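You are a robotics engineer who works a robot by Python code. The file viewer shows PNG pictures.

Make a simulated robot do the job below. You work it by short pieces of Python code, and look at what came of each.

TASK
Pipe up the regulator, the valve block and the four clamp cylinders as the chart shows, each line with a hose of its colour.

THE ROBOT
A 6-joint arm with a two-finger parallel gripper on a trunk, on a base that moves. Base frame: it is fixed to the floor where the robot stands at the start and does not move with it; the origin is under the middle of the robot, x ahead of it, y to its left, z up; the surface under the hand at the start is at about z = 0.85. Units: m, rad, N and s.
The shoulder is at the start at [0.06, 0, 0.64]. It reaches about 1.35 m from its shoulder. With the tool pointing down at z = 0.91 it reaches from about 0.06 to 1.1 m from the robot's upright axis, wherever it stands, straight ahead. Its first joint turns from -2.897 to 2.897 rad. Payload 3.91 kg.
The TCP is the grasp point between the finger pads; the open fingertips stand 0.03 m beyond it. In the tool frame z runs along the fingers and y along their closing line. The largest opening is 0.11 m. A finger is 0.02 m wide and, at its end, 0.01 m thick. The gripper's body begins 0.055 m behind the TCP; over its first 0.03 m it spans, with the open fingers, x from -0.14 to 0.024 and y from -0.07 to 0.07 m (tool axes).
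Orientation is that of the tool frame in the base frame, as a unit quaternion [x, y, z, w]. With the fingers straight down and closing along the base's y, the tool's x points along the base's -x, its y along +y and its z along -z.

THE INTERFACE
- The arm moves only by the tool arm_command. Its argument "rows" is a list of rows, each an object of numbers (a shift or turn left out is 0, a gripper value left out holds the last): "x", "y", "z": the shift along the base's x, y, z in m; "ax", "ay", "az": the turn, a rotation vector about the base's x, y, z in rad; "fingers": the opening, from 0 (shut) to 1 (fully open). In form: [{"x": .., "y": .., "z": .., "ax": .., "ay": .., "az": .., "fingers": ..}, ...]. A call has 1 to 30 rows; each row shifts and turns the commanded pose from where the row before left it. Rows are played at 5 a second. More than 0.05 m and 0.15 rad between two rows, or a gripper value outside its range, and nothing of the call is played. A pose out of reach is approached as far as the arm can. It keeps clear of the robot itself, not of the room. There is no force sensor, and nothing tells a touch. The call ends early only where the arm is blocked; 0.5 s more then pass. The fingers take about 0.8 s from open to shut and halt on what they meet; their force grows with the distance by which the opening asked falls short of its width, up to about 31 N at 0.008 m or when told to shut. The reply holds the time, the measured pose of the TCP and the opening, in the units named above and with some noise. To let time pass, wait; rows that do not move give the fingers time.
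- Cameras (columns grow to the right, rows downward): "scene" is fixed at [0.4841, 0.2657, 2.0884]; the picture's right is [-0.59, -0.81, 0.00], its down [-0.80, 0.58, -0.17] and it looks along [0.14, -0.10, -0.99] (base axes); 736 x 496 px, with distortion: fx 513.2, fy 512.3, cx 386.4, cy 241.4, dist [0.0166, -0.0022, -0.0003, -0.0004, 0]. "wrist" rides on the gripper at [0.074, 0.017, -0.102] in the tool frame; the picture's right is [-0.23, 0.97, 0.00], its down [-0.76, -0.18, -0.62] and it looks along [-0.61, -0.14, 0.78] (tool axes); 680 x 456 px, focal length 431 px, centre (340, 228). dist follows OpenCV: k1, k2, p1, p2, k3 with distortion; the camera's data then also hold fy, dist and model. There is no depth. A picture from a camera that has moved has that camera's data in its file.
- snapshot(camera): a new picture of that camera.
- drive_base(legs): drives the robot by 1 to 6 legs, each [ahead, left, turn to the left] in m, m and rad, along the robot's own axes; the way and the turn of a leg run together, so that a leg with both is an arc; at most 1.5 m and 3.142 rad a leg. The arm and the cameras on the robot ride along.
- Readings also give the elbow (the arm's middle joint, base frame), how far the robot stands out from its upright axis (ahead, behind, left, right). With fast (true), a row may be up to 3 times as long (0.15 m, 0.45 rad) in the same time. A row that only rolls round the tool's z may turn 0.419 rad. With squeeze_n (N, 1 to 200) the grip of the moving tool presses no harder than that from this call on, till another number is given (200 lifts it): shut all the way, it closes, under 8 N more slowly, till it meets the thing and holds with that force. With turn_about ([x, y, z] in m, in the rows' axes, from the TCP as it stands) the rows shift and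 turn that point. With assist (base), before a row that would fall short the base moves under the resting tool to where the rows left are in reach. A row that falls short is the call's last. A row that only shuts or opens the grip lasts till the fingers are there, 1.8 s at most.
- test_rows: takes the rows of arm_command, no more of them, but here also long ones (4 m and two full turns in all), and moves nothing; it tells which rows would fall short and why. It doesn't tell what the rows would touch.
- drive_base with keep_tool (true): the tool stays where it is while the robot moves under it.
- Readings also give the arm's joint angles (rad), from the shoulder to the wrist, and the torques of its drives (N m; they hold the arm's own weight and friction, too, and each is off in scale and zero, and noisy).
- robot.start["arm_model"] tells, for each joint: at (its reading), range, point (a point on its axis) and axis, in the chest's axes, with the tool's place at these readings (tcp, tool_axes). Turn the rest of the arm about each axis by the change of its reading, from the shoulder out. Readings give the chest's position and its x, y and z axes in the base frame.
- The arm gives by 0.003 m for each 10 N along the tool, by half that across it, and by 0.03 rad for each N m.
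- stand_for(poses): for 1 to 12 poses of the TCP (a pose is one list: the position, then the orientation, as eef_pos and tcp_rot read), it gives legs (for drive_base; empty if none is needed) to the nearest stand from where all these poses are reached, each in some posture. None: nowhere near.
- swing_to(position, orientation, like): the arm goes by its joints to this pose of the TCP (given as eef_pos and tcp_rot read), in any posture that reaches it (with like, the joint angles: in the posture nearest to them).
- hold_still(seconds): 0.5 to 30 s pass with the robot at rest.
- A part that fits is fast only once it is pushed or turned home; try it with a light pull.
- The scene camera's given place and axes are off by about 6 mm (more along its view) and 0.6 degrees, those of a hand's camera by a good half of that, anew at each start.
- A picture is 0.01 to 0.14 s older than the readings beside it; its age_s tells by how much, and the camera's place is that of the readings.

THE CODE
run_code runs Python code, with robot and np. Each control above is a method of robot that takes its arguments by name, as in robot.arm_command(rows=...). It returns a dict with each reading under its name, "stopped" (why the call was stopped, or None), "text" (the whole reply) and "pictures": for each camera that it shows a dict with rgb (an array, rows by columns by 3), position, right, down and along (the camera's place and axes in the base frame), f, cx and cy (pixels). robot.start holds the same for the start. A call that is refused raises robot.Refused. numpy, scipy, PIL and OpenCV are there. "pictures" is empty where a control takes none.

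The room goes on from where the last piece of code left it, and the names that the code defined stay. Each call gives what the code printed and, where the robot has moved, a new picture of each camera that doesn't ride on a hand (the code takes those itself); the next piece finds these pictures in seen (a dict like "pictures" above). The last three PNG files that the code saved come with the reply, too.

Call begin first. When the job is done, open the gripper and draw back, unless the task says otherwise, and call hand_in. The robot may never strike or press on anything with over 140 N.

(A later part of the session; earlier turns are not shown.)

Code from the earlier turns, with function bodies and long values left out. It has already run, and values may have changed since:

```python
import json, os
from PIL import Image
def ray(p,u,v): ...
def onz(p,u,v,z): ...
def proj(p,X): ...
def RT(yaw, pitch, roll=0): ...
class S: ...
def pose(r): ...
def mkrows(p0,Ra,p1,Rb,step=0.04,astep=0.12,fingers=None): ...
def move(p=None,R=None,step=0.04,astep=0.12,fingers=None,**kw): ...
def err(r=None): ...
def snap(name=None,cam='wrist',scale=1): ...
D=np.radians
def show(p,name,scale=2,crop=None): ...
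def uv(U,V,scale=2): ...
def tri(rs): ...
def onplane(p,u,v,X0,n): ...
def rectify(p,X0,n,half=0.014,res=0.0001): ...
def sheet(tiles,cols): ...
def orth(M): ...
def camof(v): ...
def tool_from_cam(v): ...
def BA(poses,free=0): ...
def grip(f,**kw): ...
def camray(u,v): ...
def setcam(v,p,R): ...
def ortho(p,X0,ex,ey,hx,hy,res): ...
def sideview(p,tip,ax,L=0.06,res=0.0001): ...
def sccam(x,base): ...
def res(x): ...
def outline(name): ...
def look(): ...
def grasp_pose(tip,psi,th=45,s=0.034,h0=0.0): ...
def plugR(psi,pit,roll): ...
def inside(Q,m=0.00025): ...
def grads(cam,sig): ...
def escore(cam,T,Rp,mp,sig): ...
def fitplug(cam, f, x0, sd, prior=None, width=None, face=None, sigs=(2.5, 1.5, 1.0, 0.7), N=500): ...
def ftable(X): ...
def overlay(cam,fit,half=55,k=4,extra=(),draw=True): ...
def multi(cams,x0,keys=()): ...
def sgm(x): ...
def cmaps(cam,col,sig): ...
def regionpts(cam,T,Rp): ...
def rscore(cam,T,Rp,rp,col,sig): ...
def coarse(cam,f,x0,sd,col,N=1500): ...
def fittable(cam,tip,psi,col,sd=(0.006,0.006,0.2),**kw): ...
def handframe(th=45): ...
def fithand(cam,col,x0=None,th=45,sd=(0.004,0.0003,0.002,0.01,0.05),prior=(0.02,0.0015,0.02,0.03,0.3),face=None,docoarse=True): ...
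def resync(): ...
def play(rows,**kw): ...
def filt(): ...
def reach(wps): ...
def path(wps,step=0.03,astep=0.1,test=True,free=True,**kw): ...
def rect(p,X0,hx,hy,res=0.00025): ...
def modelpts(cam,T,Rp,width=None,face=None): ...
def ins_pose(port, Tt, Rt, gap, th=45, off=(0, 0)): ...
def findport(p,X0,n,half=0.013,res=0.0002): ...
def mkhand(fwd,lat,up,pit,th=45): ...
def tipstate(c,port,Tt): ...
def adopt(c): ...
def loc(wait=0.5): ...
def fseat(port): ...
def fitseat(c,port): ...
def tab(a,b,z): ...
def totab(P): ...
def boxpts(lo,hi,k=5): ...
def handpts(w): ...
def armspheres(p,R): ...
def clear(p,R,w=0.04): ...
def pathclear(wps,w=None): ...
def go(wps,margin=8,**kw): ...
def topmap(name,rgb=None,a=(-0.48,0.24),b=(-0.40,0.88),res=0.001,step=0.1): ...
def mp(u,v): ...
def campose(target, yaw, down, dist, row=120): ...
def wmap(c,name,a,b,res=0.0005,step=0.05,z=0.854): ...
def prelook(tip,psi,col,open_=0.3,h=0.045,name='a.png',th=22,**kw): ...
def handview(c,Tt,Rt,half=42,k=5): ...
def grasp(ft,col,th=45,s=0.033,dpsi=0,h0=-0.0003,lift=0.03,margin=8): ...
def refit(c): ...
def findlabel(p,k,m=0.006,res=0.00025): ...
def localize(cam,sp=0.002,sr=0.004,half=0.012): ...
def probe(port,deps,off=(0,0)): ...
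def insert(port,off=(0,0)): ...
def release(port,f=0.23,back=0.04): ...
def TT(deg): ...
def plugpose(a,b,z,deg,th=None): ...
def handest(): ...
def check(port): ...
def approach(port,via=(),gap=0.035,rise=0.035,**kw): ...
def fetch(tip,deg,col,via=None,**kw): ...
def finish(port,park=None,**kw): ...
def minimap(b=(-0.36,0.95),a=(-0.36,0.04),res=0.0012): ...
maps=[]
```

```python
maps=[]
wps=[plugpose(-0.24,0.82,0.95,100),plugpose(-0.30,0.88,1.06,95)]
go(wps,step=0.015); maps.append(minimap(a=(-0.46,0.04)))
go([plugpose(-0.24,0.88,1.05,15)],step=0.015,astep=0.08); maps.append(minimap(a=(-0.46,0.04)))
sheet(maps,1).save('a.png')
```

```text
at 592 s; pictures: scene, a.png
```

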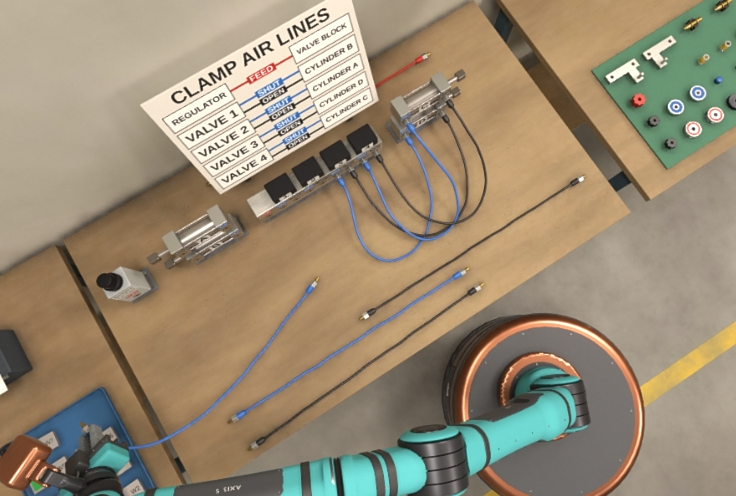

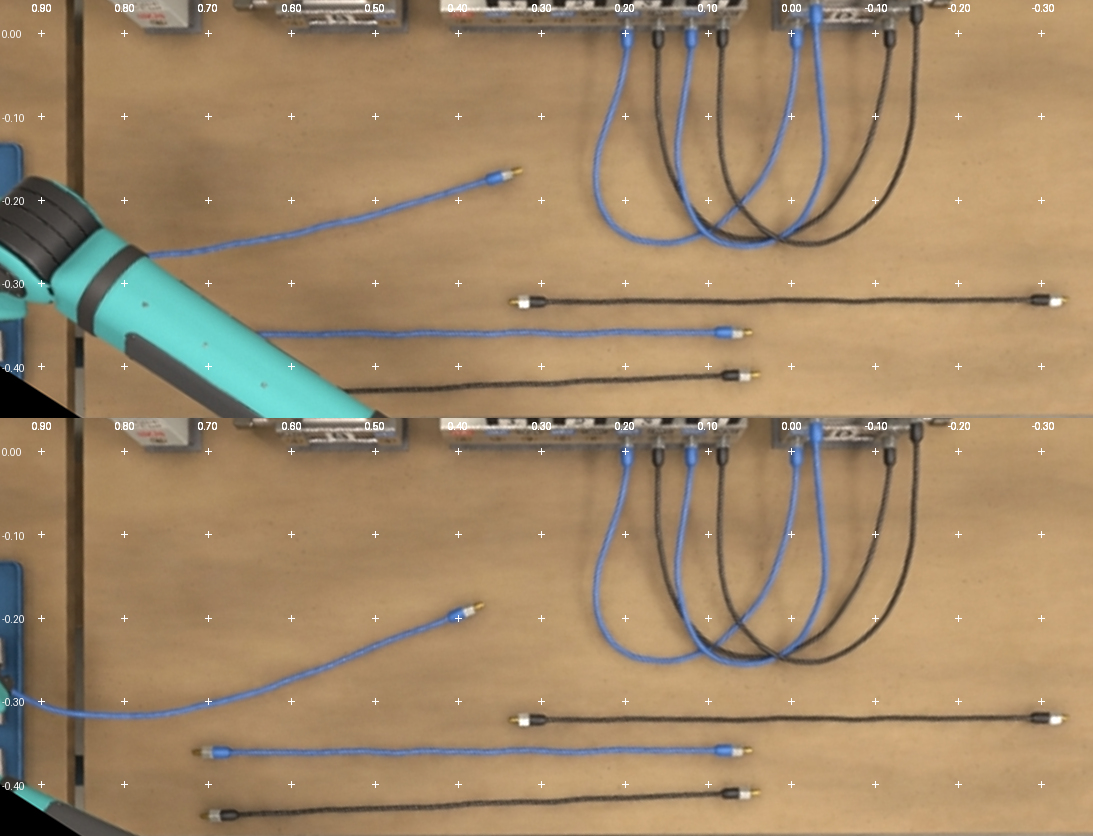

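```python
maps=[]
go([plugpose(-0.13,0.74,1.03,-10)],step=0.015); maps.append(minimap(a=(-0.46,0.04)))
go([plugpose(-0.10,0.60,0.99,-15)],step=0.015); maps.append(minimap(a=(-0.46,0.04)))
sheet(maps,1).save('a.png')
```

```text
at 597 s; pictures: scene, a.png
```

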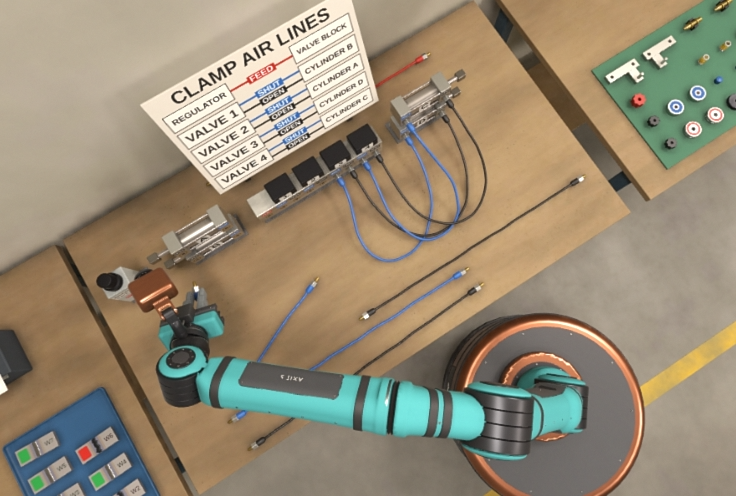

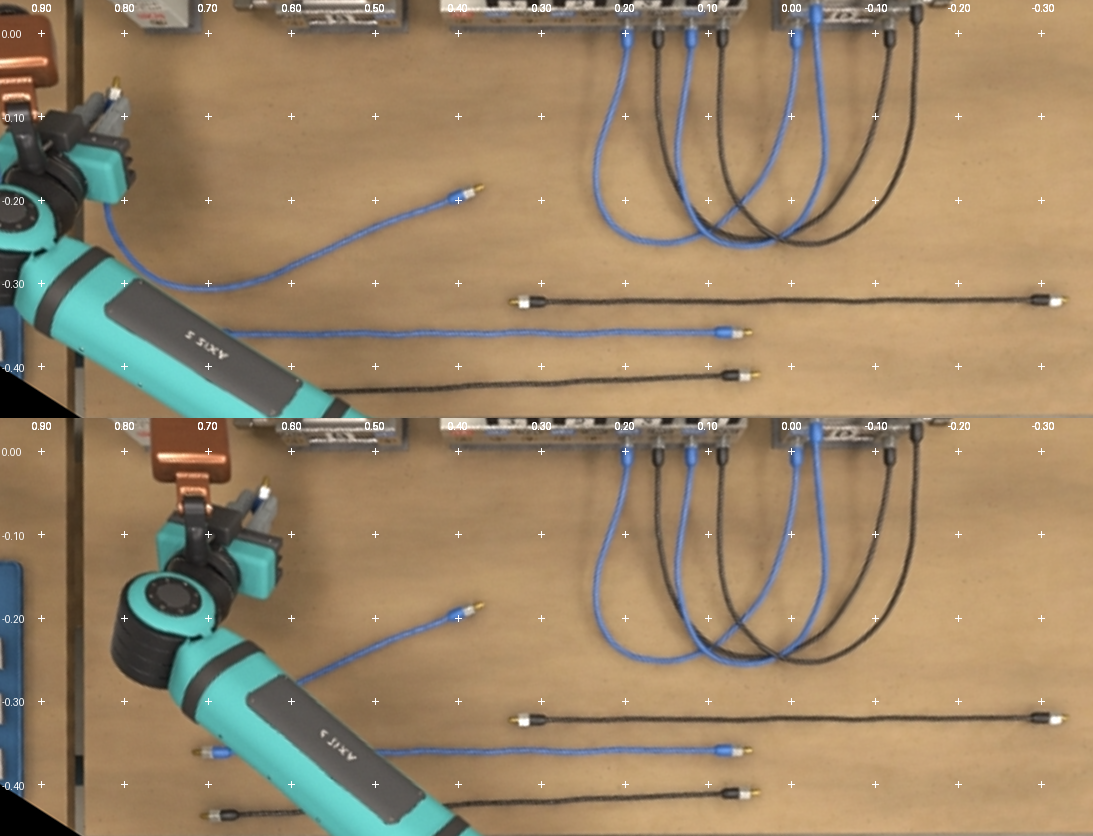

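```python
c=approach('BS',via=[plugpose(-0.09,0.52,0.96,-8)])
```

```text
11 lm rms 0.04 [-1.1874 -0.0089 -1.9109  5.9864  1.0843 -4.1157]
score 1.76  s30 fwd 3.0 lat -0.0 up 7.1 | yaw 0.0 pitch 0.4 roll 33 | tip [33.  -0.   7.3] 0.0149
hand 3 (array([32.7873,  0.079 ,  7.798 ]), np.float64(0.4668250110543972))
at 602 s; pictures: scene, c.png
```

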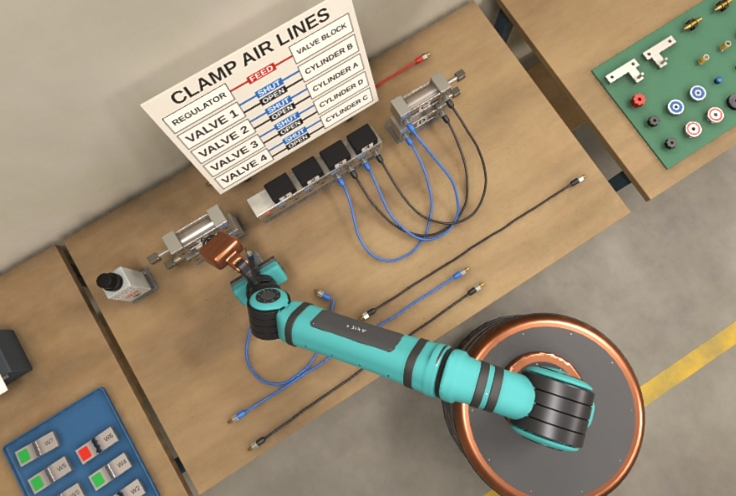

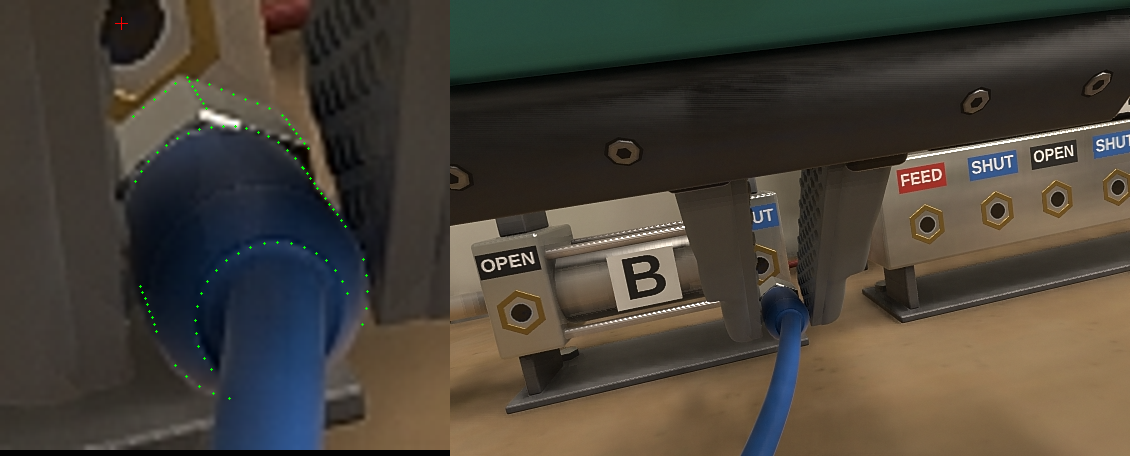

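```python
S.Tt,S.Rt=mkhand(32.6,0,7.1,0.3)
finish('BS')
```

```text
cmd -3.2 -> [-3.21  0.15  0.14] lm 9 rms 0.05 tq -0.09
cmd 2.0 -> [1.61 0.02 0.36] lm 8 rms 0.05 tq -0.43
cmd 5.0 -> [3.39 0.07 0.38] lm 8 rms 0.05 tq -1.09
cmd 10.0 -> [6.59 0.06 0.35] lm 8 rms 0.06 tq -1.54
cmd 14.0 -> [8.48 0.12 0.37] lm 8 rms 0.08 tq -2.36
cmd 17.0 -> [12.49  0.13  0.32] lm 6 rms 0.08 tq -2.07
cmd 19.5 -> [12.52  0.15  0.31] lm 6 rms 0.09 tq -2.49
cmd 10.8 -> [12.44  0.13  0.3 ] lm 6 rms 0.06 tq -0.03
cmd 18.0 -> [12.51  0.15  0.31] lm 6 rms 0.08 tq -2.41
home True depth 12.5 held True
at 629 s; pictures: scene, a.png, b.png
```

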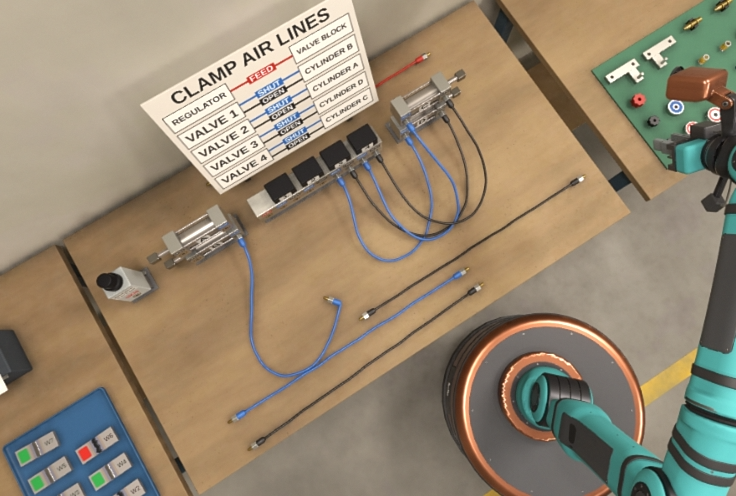

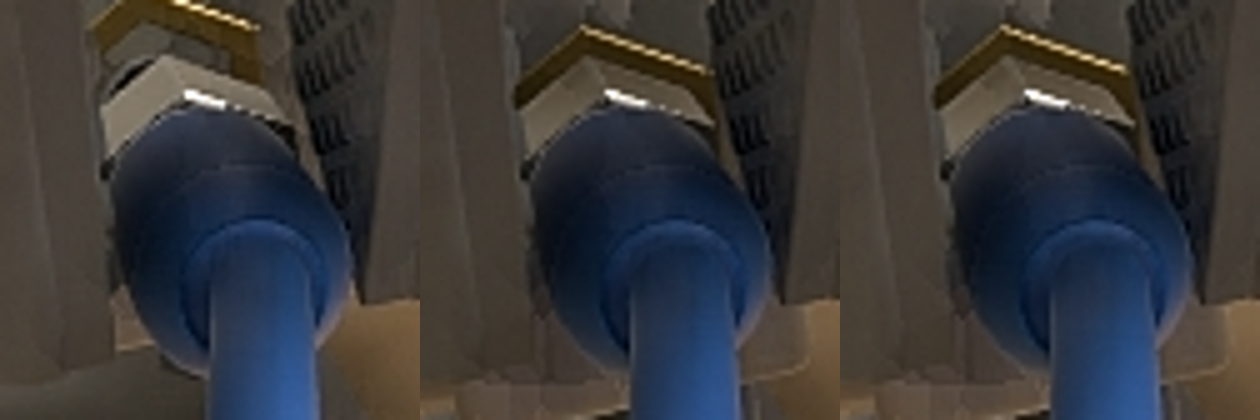

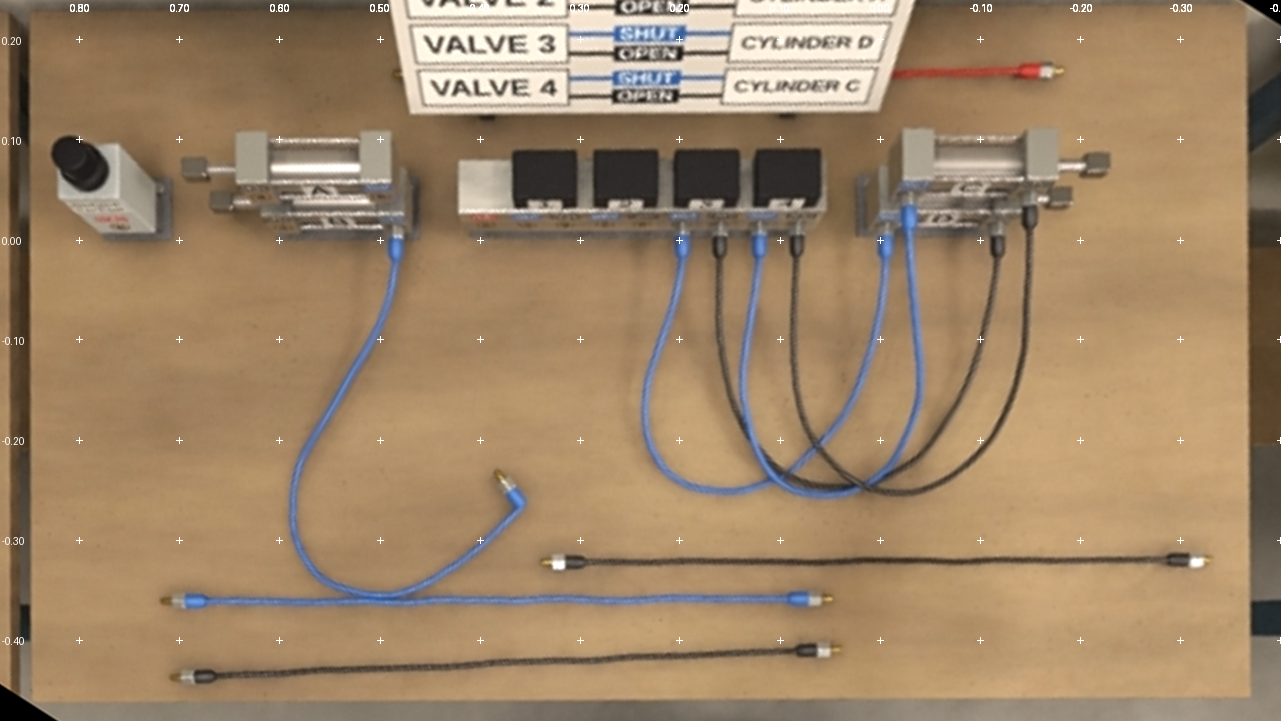

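```python
h=fetch(mp(497,470),37,'b',via=[(np.array([0.52,0.05,1.2]),RT(0,D(22)))],s=0.0325)
c=approach('V1S',via=[plugpose(-0.22,0.35,0.93,10)])
```

```text
prelook: score 2.32 colour 2.04 tip(a,b) [-0.2291  0.3845] psi(table) 36.8 roll 29 shift [1.0431 1.4542] 0
torque change [-0.35  0.05  0.3   0.62  0.07  0.25  0.02]
width 0.0148 0.0148
score 1.25  s30 fwd 3.0 lat -0.1 up 7.0 | yaw -0.1 pitch 0.9 roll 30 | tip [33.  -0.2  7.5]
score 1.51  s30 fwd 1.8 lat 0.0 up 7.3 | yaw -0.2 pitch 0.5 roll 35 | tip [31.8 -0.1  7.6]
10 lm rms 0.05 [-0.883   2.2237 -0.3392  2.5639  0.639   4.6009]
score 1.95  s30 fwd 0.9 lat -0.0 up 7.5 | yaw -0.1 pitch 0.6 roll 32 | tip [30.9 -0.   7.8] 0.0148
hand 3 (array([31.3331, -0.0699,  7.721 ]), np.float64(0.5591302351847743))
at 649 s; pictures: scene, b.png, c.png
```

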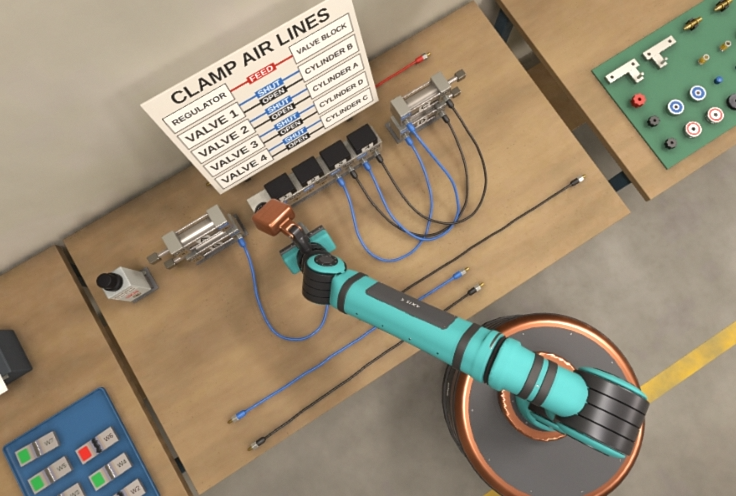

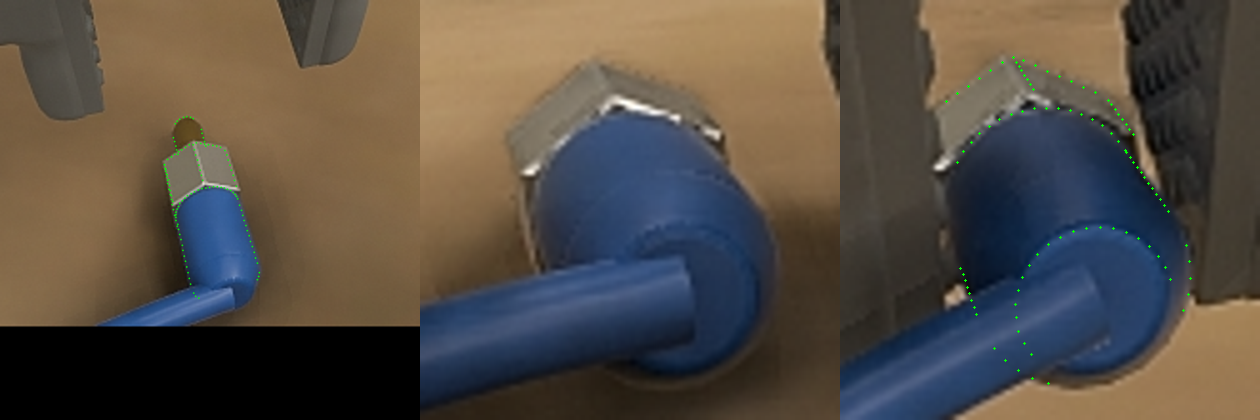

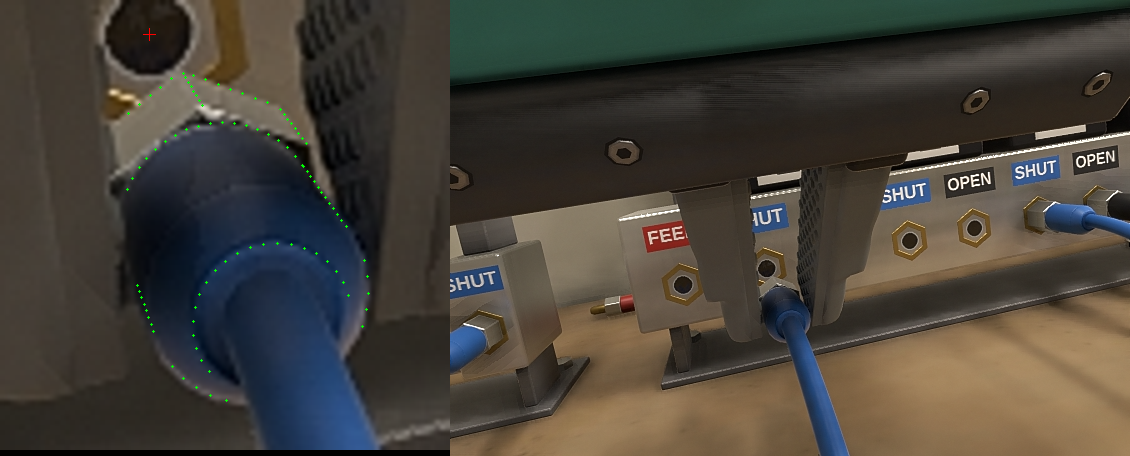

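```python
S.Tt,S.Rt=mkhand(31.6,0,7.2,0.3)
finish('V1S')
```

```text
cmd -3.2 -> [-2.8   0.64  0.13] lm 8 rms 0.05 tq -0.27
cmd 2.0 -> [ 1.68 -0.17 -0.11] lm 8 rms 0.05 tq -0.06
cmd 5.0 -> [ 3.33 -0.13 -0.02] lm 8 rms 0.06 tq -0.53
cmd 10.0 -> [ 7.16 -0.11 -0.04] lm 8 rms 0.07 tq -1.07
cmd 14.0 -> [ 9.13 -0.11 -0.04] lm 8 rms 0.09 tq -1.78
cmd 17.0 -> [13.18 -0.11 -0.04] lm 8 rms 0.09 tq -1.48
cmd 19.5 -> [13.18 -0.1  -0.05] lm 8 rms 0.10 tq -2.45
cmd 11.5 -> [13.13 -0.11 -0.08] lm 8 rms 0.06 tq 0.98
cmd 18.7 -> [13.2  -0.09 -0.05] lm 8 rms 0.09 tq -1.76
home True depth 13.2 held True
at 677 s; pictures: scene, a.png, b.png
```

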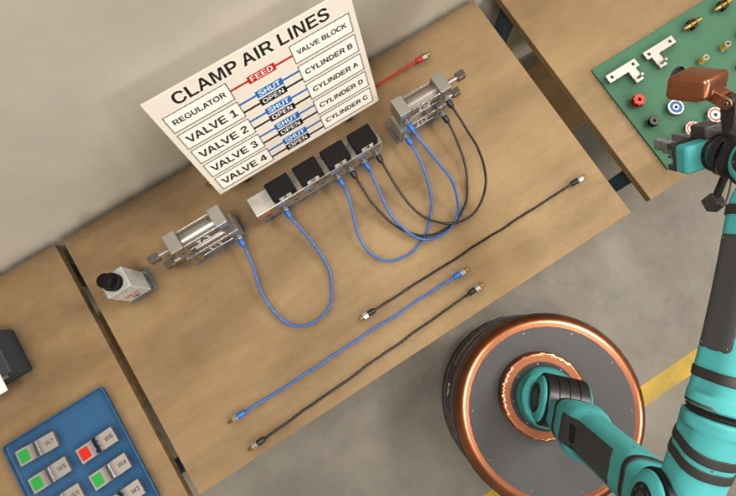

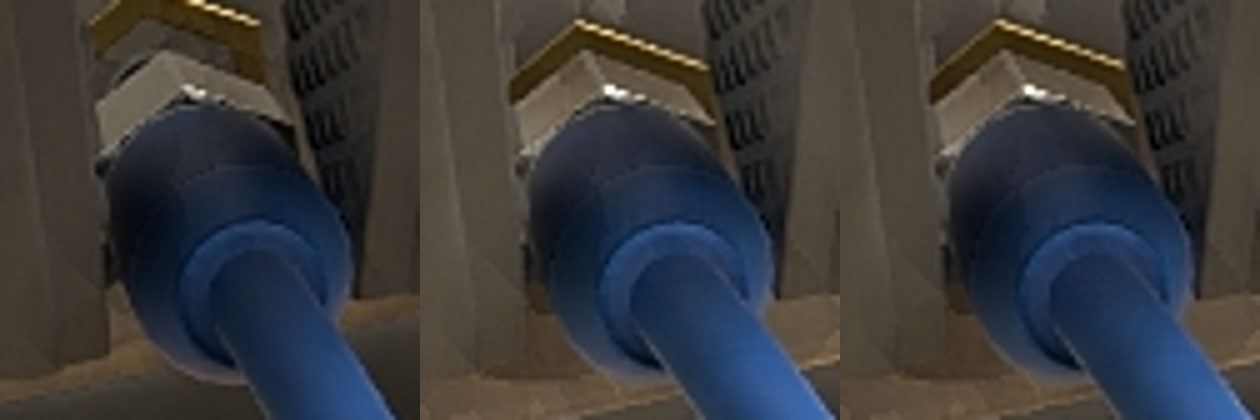

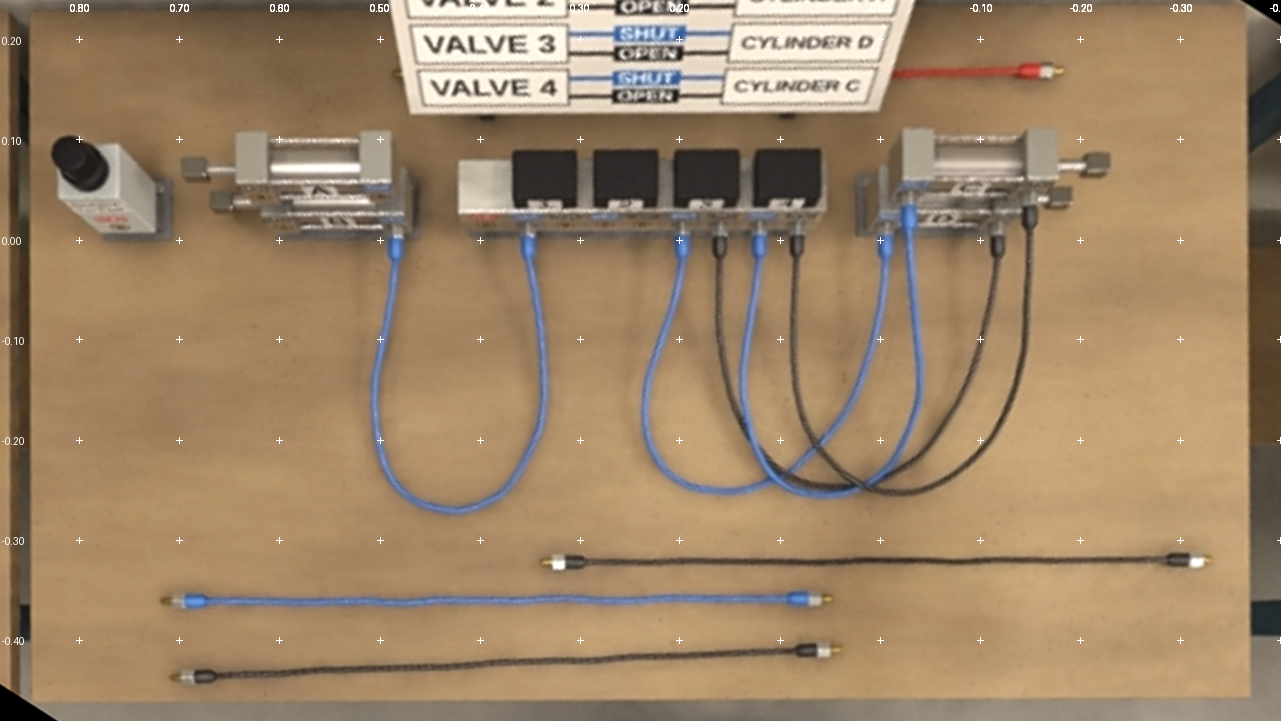

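```python
h=fetch(mp(540,562),90,'k',via=[(np.array([0.5,0.0,1.2]),RT(0,D(22)))])
c=approach('BO',via=[plugpose(-0.315,0.50,0.90,90),plugpose(-0.29,0.66,0.97,80),plugpose(-0.17,0.65,0.99,10),plugpose(-0.10,0.60,0.96,0)])
```

```text
prelook: score 2.75 colour 2.01 tip(a,b) [-0.3207  0.3418] psi(table) 89.6 roll 27 shift [1.4406 1.6625] 0
torque change [ 0.03 -0.19  0.28  0.04 -0.11  0.15  0.02]
width 0.0151 0.0151
score 1.55  s30 fwd 3.0 lat -0.1 up 7.3 | yaw -0.0 pitch -0.1 roll 92 | tip [33.  -0.1  7.3]
score 1.76  s30 fwd 2.8 lat 0.1 up 7.6 | yaw -0.2 pitch 2.7 roll 58 | tip [32.8 -0.   9.1]
4 lm rms 0.02 [-1.5885 -0.4902 -1.1397 -3.642   0.5534 -0.1235]
score 1.91  s30 fwd 3.9 lat -0.1 up 6.8 | yaw 0.1 pitch 0.8 roll 27 | tip [33.9 -0.   7.2] 0.0152
hand 2 (array([33.4306, -0.0643,  7.2427]), np.float64(0.36880198697911415))
at 705 s; pictures: scene, b.png, c.png
```

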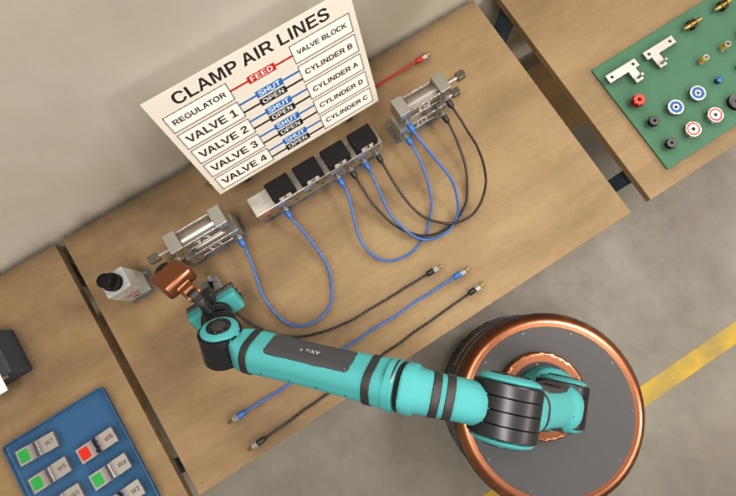

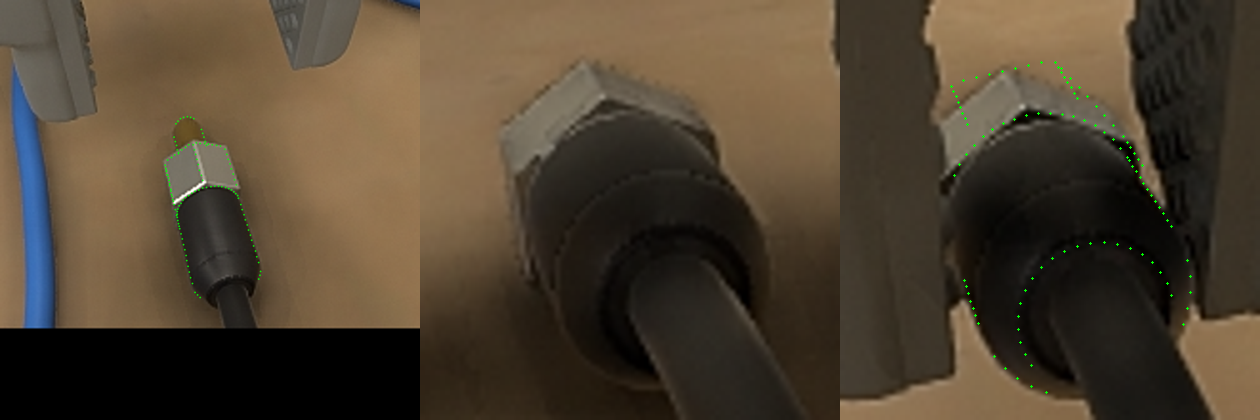

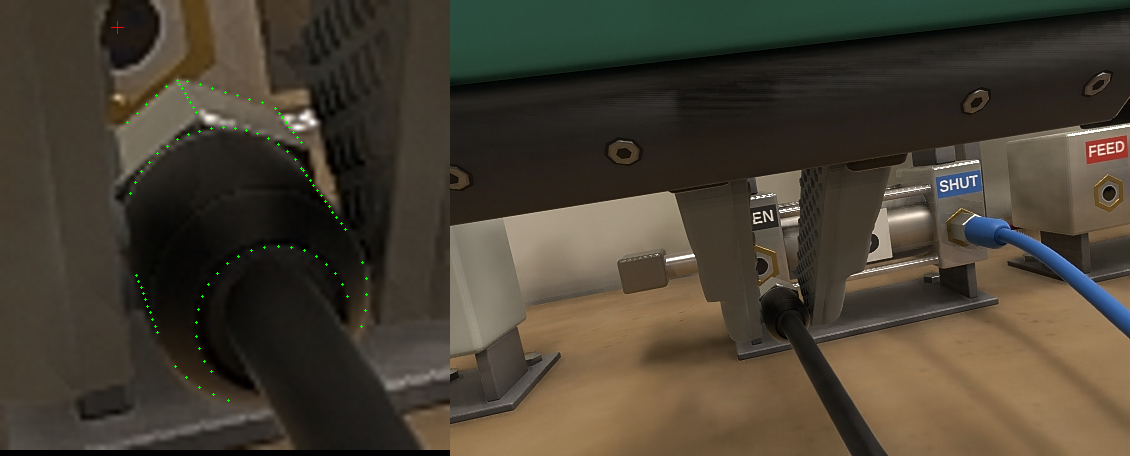

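```python
if S.ready: finish('BO')
```

```text
cmd -3.2 -> [-2.39 -0.76  0.22] lm 2 rms 0.02 tq -0.07
cmd 2.0 -> [ 2.41 -0.33  0.26] lm 3 rms 0.05 tq -0.06
cmd 5.0 -> [ 3.38 -0.27  0.27] lm 3 rms 0.04 tq -0.5
cmd 10.0 -> [ 7.61 -0.31  0.21] lm 3 rms 0.05 tq -0.83
cmd 14.0 -> [ 8.99 -0.03  0.31] lm 3 rms 0.07 tq -1.75
cmd 17.0 -> [12.61 -0.06  0.24] lm 3 rms 0.09 tq -1.38
cmd 19.5 -> [13.51  0.    0.29] lm 3 rms 0.10 tq -2.11
cmd 21.5 -> [13.72  0.04  0.28] lm 3 rms 0.13 tq -2.44
cmd 12.0 -> [14.02 -0.16  0.05] lm 3 rms 0.08 tq 1.14
cmd 19.2 -> [13.53  0.05  0.27] lm 3 rms 0.09 tq -1.76
home True depth 13.7 held True
at 734 s; pictures: scene, a.png, b.png
```

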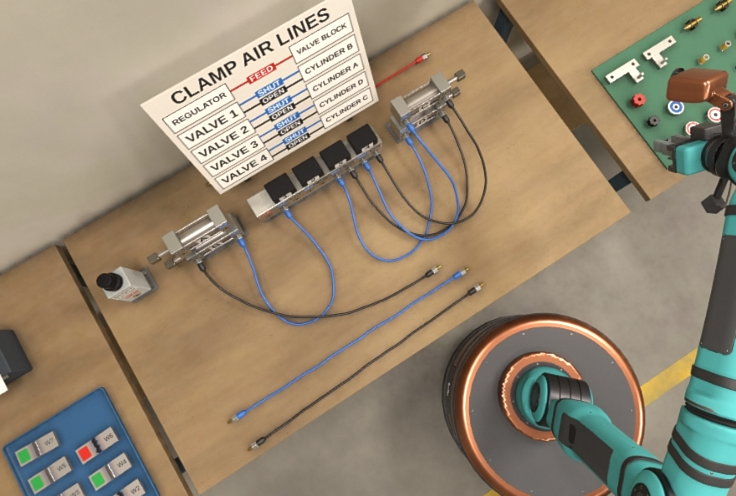

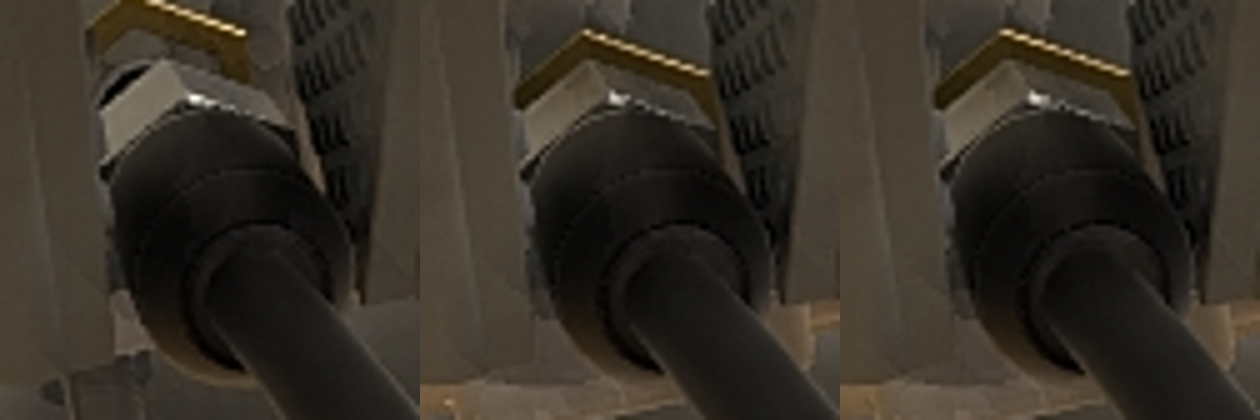

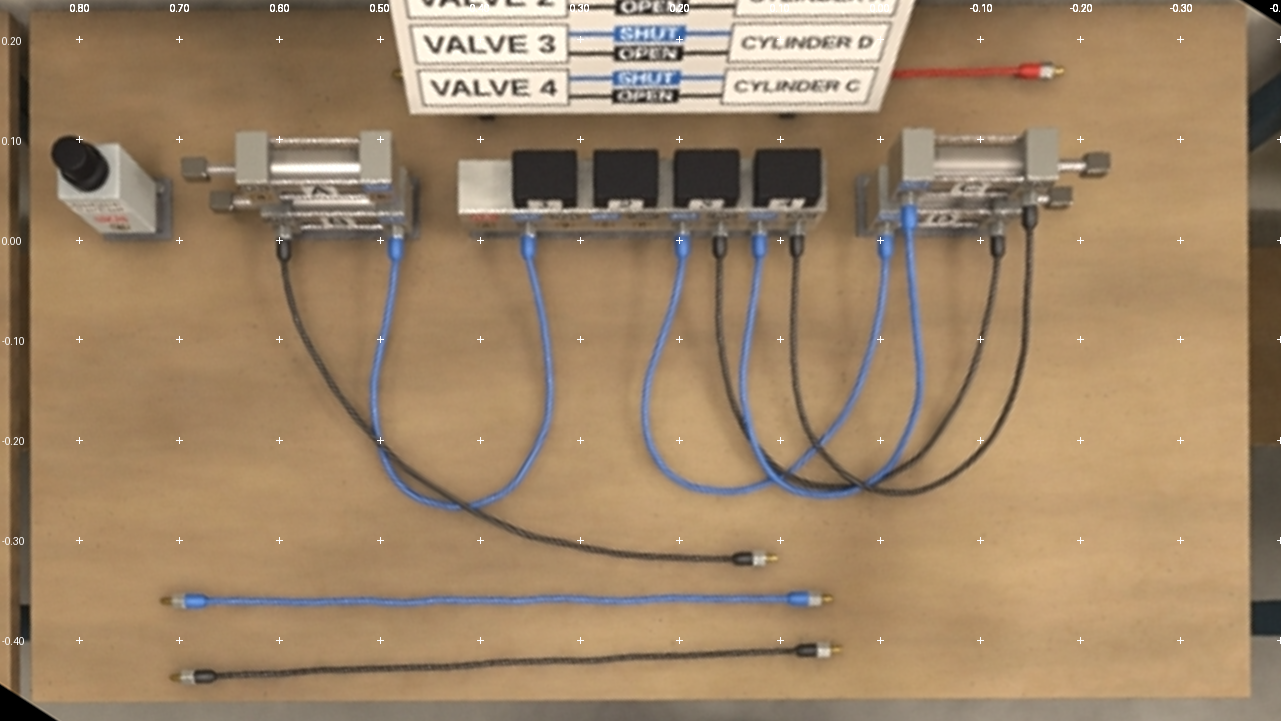

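```python
h=fetch(mp(778,559),-90,'k',via=[(np.array([0.5,-0.1,1.15]),RT(D(-60),D(22)))])
c=approach('V1O',via=[plugpose(-0.28,0.19,0.93,-75),plugpose(-0.17,0.27,0.98,-25),plugpose(-0.10,0.305,0.96,-3)])
```

```text
prelook: score 2.60 colour 1.69 tip(a,b) [-0.3152  0.106 ] psi(table) -88.1 roll 27 shift [4.1291 3.6772] 0
torque change [-0.76 -0.23 -0.17  0.31  0.01  0.06 -0.04]
width 0.0151 0.0151
score 2.08  s30 fwd 3.9 lat 0.2 up 7.4 | yaw -0.3 pitch -0.4 roll 35 | tip [33.9  0.   7.1]
score 2.41  s30 fwd 4.2 lat 0.1 up 7.3 | yaw -0.3 pitch -0.5 roll 36 | tip [34.2 -0.   7. ]
9 lm rms 0.05 [-2.0089  3.068   0.0745 -2.6073  0.5624 -0.7514]
score 2.17  s30 fwd 3.2 lat 0.1 up 7.3 | yaw -0.3 pitch 0.4 roll 36 | tip [33.2 -0.   7.5] 0.0152
hand 3 (array([33.7541, -0.0033,  7.2113]), np.float64(-0.1555808931411963))
at 753 s; pictures: scene, b.png, c.png
```

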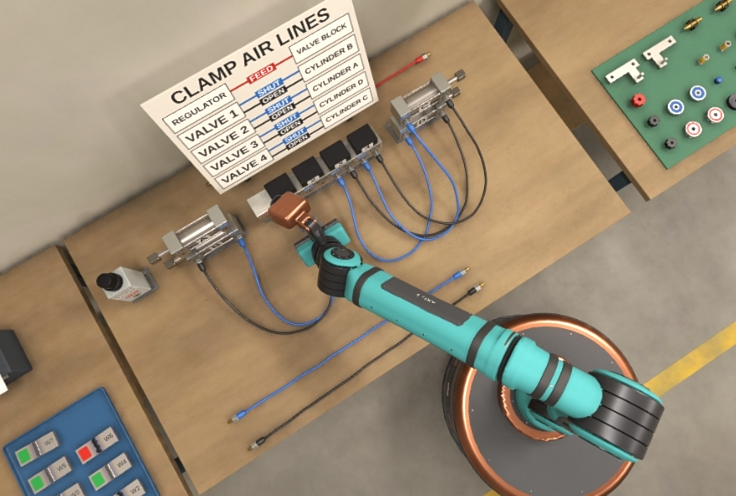

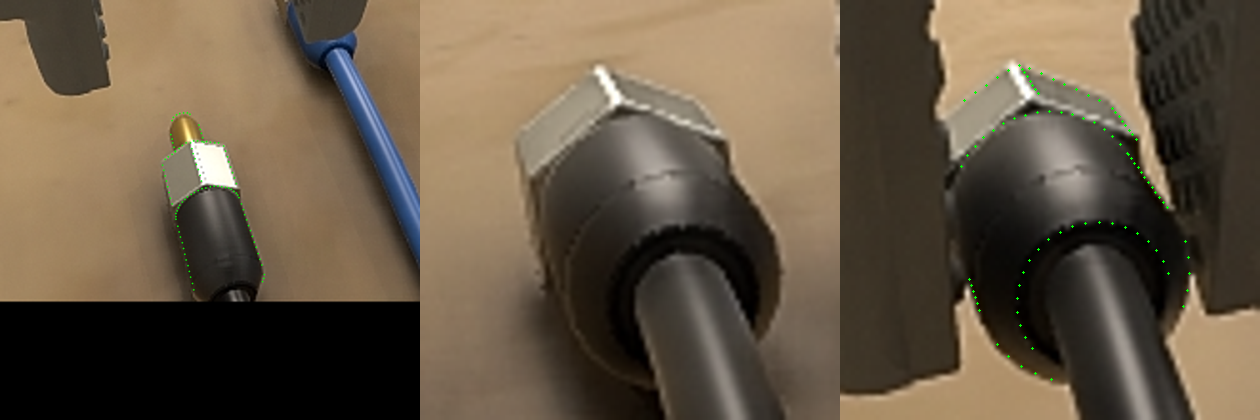

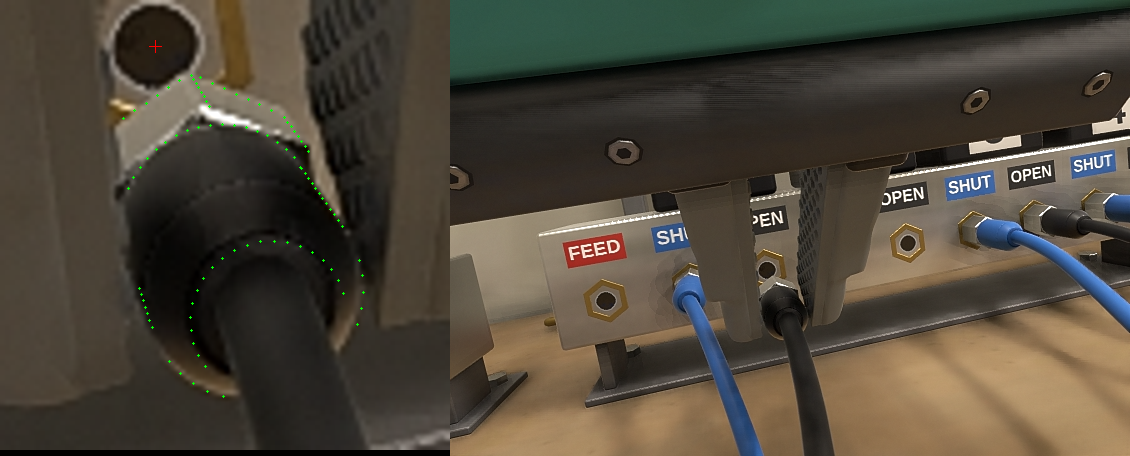

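```python
if S.ready: finish('V1O')
```

```text
cmd -3.2 -> [-3.72  0.15  0.09] lm 8 rms 0.06 tq -0.27
cmd 2.0 -> [0.9  0.52 0.36] lm 8 rms 0.05 tq -0.74
cmd 5.0 -> [2.54 0.47 0.4 ] lm 8 rms 0.05 tq -1.14
cmd 10.0 -> [6.14 0.44 0.38] lm 8 rms 0.06 tq -1.7
cmd 14.0 -> [9.59 0.41 0.34] lm 9 rms 0.06 tq -1.69
cmd 17.0 -> [11.62  0.29  0.33] lm 8 rms 0.07 tq -2.17
cmd 19.5 -> [11.75  0.23  0.22] lm 8 rms 0.09 tq -3.64
cmd 10.0 -> [11.54  0.22  0.17] lm 8 rms 0.07 tq -0.01
cmd 17.2 -> [11.71  0.21  0.23] lm 8 rms 0.07 tq -2.28
home True depth 11.7 held True
at 780 s; pictures: scene, a.png, b.png
```

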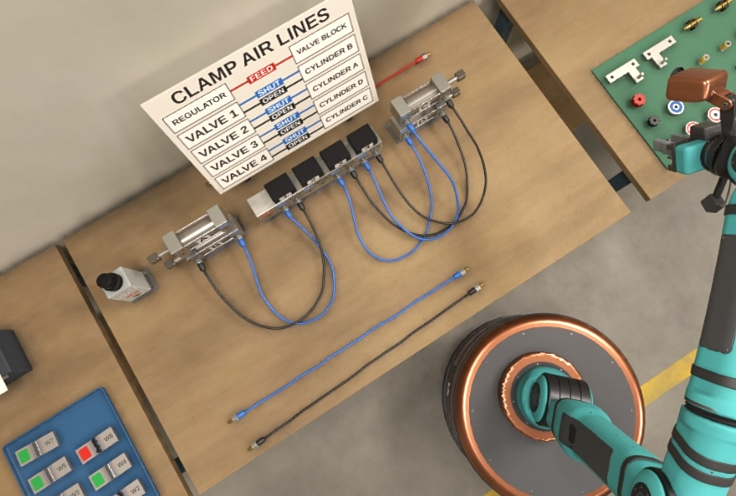

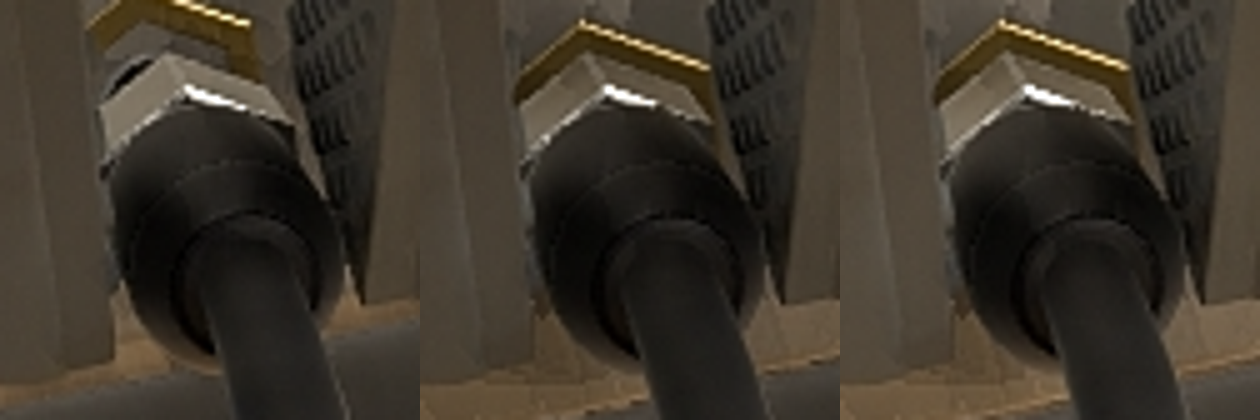

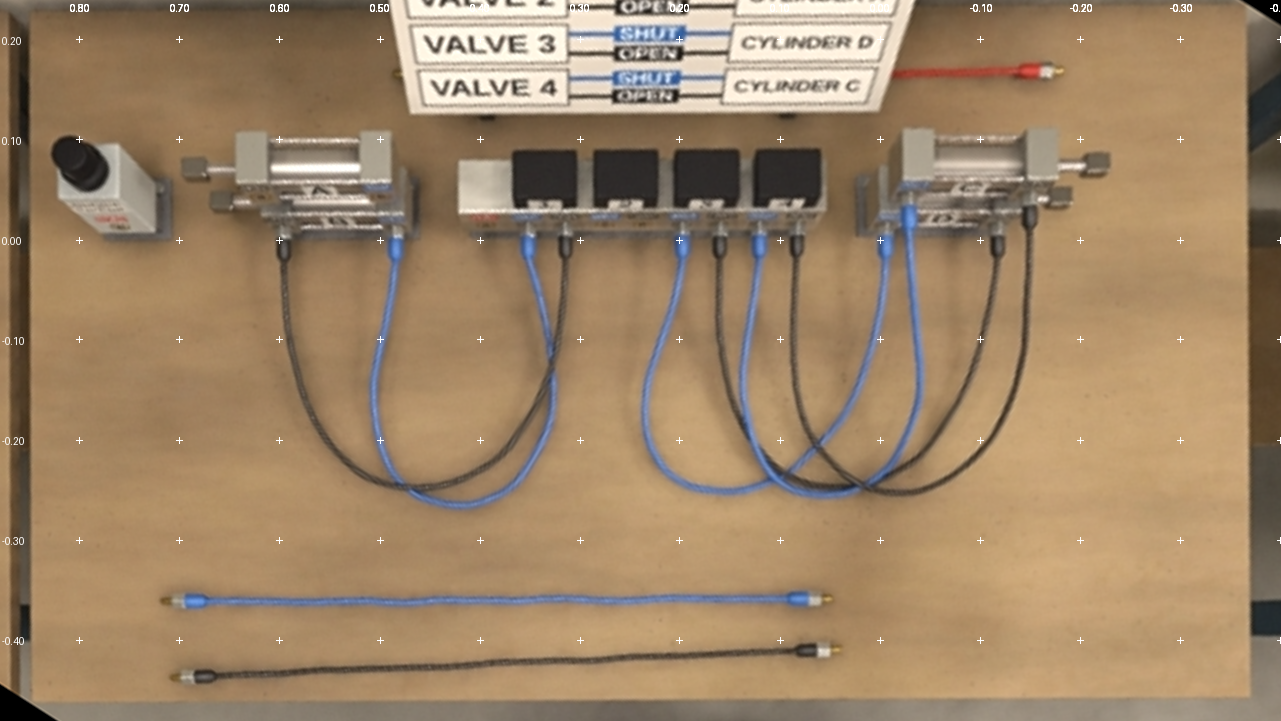

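```python
h=fetch(mp(833,599),-90,'b',via=[(np.array([0.48,-0.1,1.15]),RT(D(-60),D(22)))])
c=approach('V2S',via=[plugpose(-0.33,0.12,0.93,-80),plugpose(-0.19,0.22,0.99,-30),plugpose(-0.10,0.27,0.96,-3)])
```

```text
prelook: score 2.43 colour 2.05 tip(a,b) [-0.3573  0.0509] psi(table) -90.0 roll 27 shift [1.9806 3.7879] 0
torque change [-0.62 -0.46  0.09 -0.45 -0.01 -0.08 -0.07]
width 0.015 0.015
score 1.70  s30 fwd 2.4 lat 0.2 up 7.1 | yaw -0.2 pitch -0.6 roll 36 | tip [32.4  0.1  6.7]
score 2.05  s30 fwd 3.3 lat 0.1 up 6.9 | yaw -0.2 pitch -0.6 roll 34 | tip [33.3 -0.   6.5]
8 lm rms 0.04 [-0.9269  1.1754  0.5182  0.7951 -0.1847  0.8196]
score 2.12  s30 fwd 2.8 lat 0.0 up 7.0 | yaw -0.2 pitch 0.6 roll 35 | tip [32.8 -0.1  7.3] 0.015
hand 3 (array([32.8155, -0.0183,  6.8482]), np.float64(-0.2336260903210725))
at 799 s; pictures: scene, b.png, c.png
```

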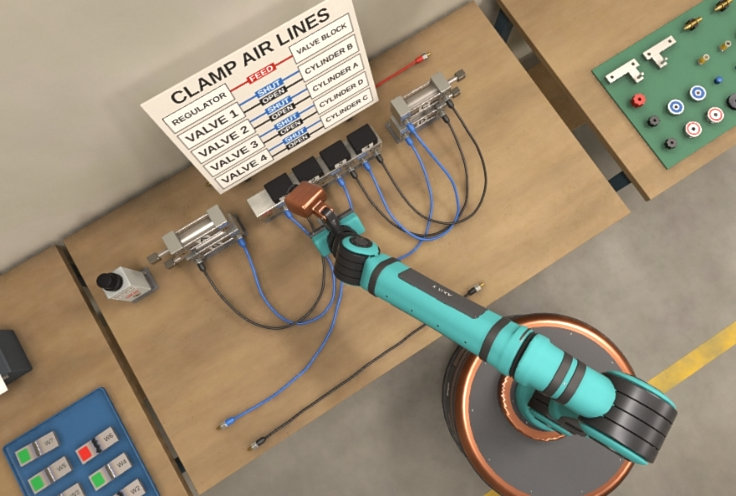

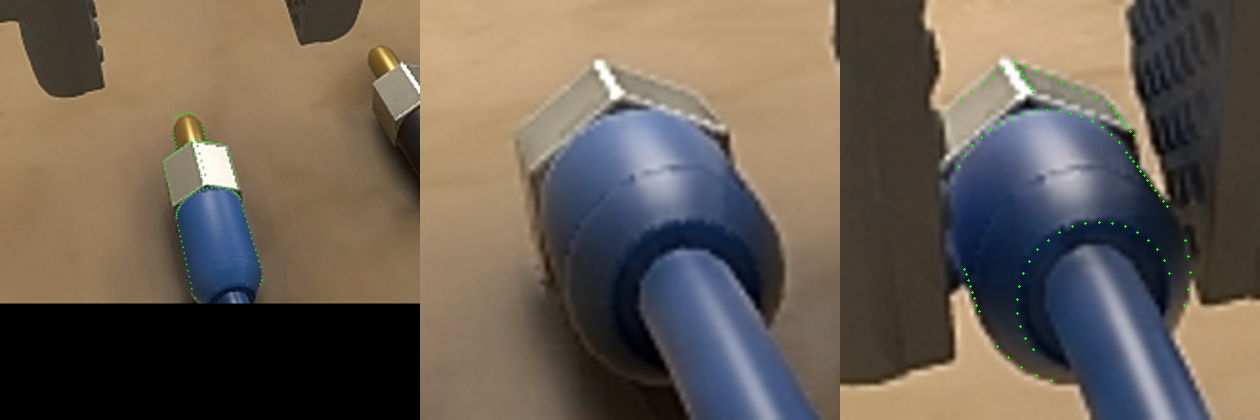

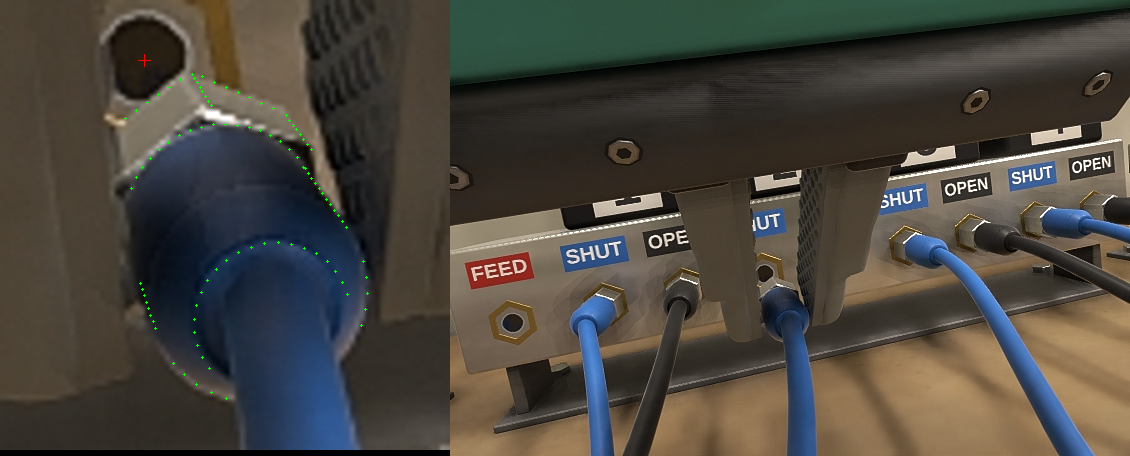

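```python
if S.ready: finish('V2S')
```

```text
cmd -3.2 -> [-3.16  0.13  0.07] lm 8 rms 0.05 tq -0.29
cmd 2.0 -> [1.43 0.1  0.12] lm 6 rms 0.03 tq -0.59
cmd 5.0 -> [3.06 0.08 0.13] lm 6 rms 0.03 tq -0.83
cmd 10.0 -> [6.66 0.06 0.07] lm 6 rms 0.04 tq -0.84
cmd 14.0 -> [10.96  0.05  0.07] lm 6 rms 0.04 tq -1.29
cmd 17.0 -> [12.28  0.04  0.08] lm 6 rms 0.04 tq -1.78
cmd 19.5 -> [12.41  0.02  0.05] lm 6 rms 0.06 tq -2.84
cmd 10.7 -> [12.07  0.03 -0.02] lm 6 rms 0.06 tq 0.25
cmd 17.9 -> [12.37  0.01  0.07] lm 6 rms 0.05 tq -2.34
home True depth 12.4 held True
at 825 s; pictures: scene, a.png, b.png
```

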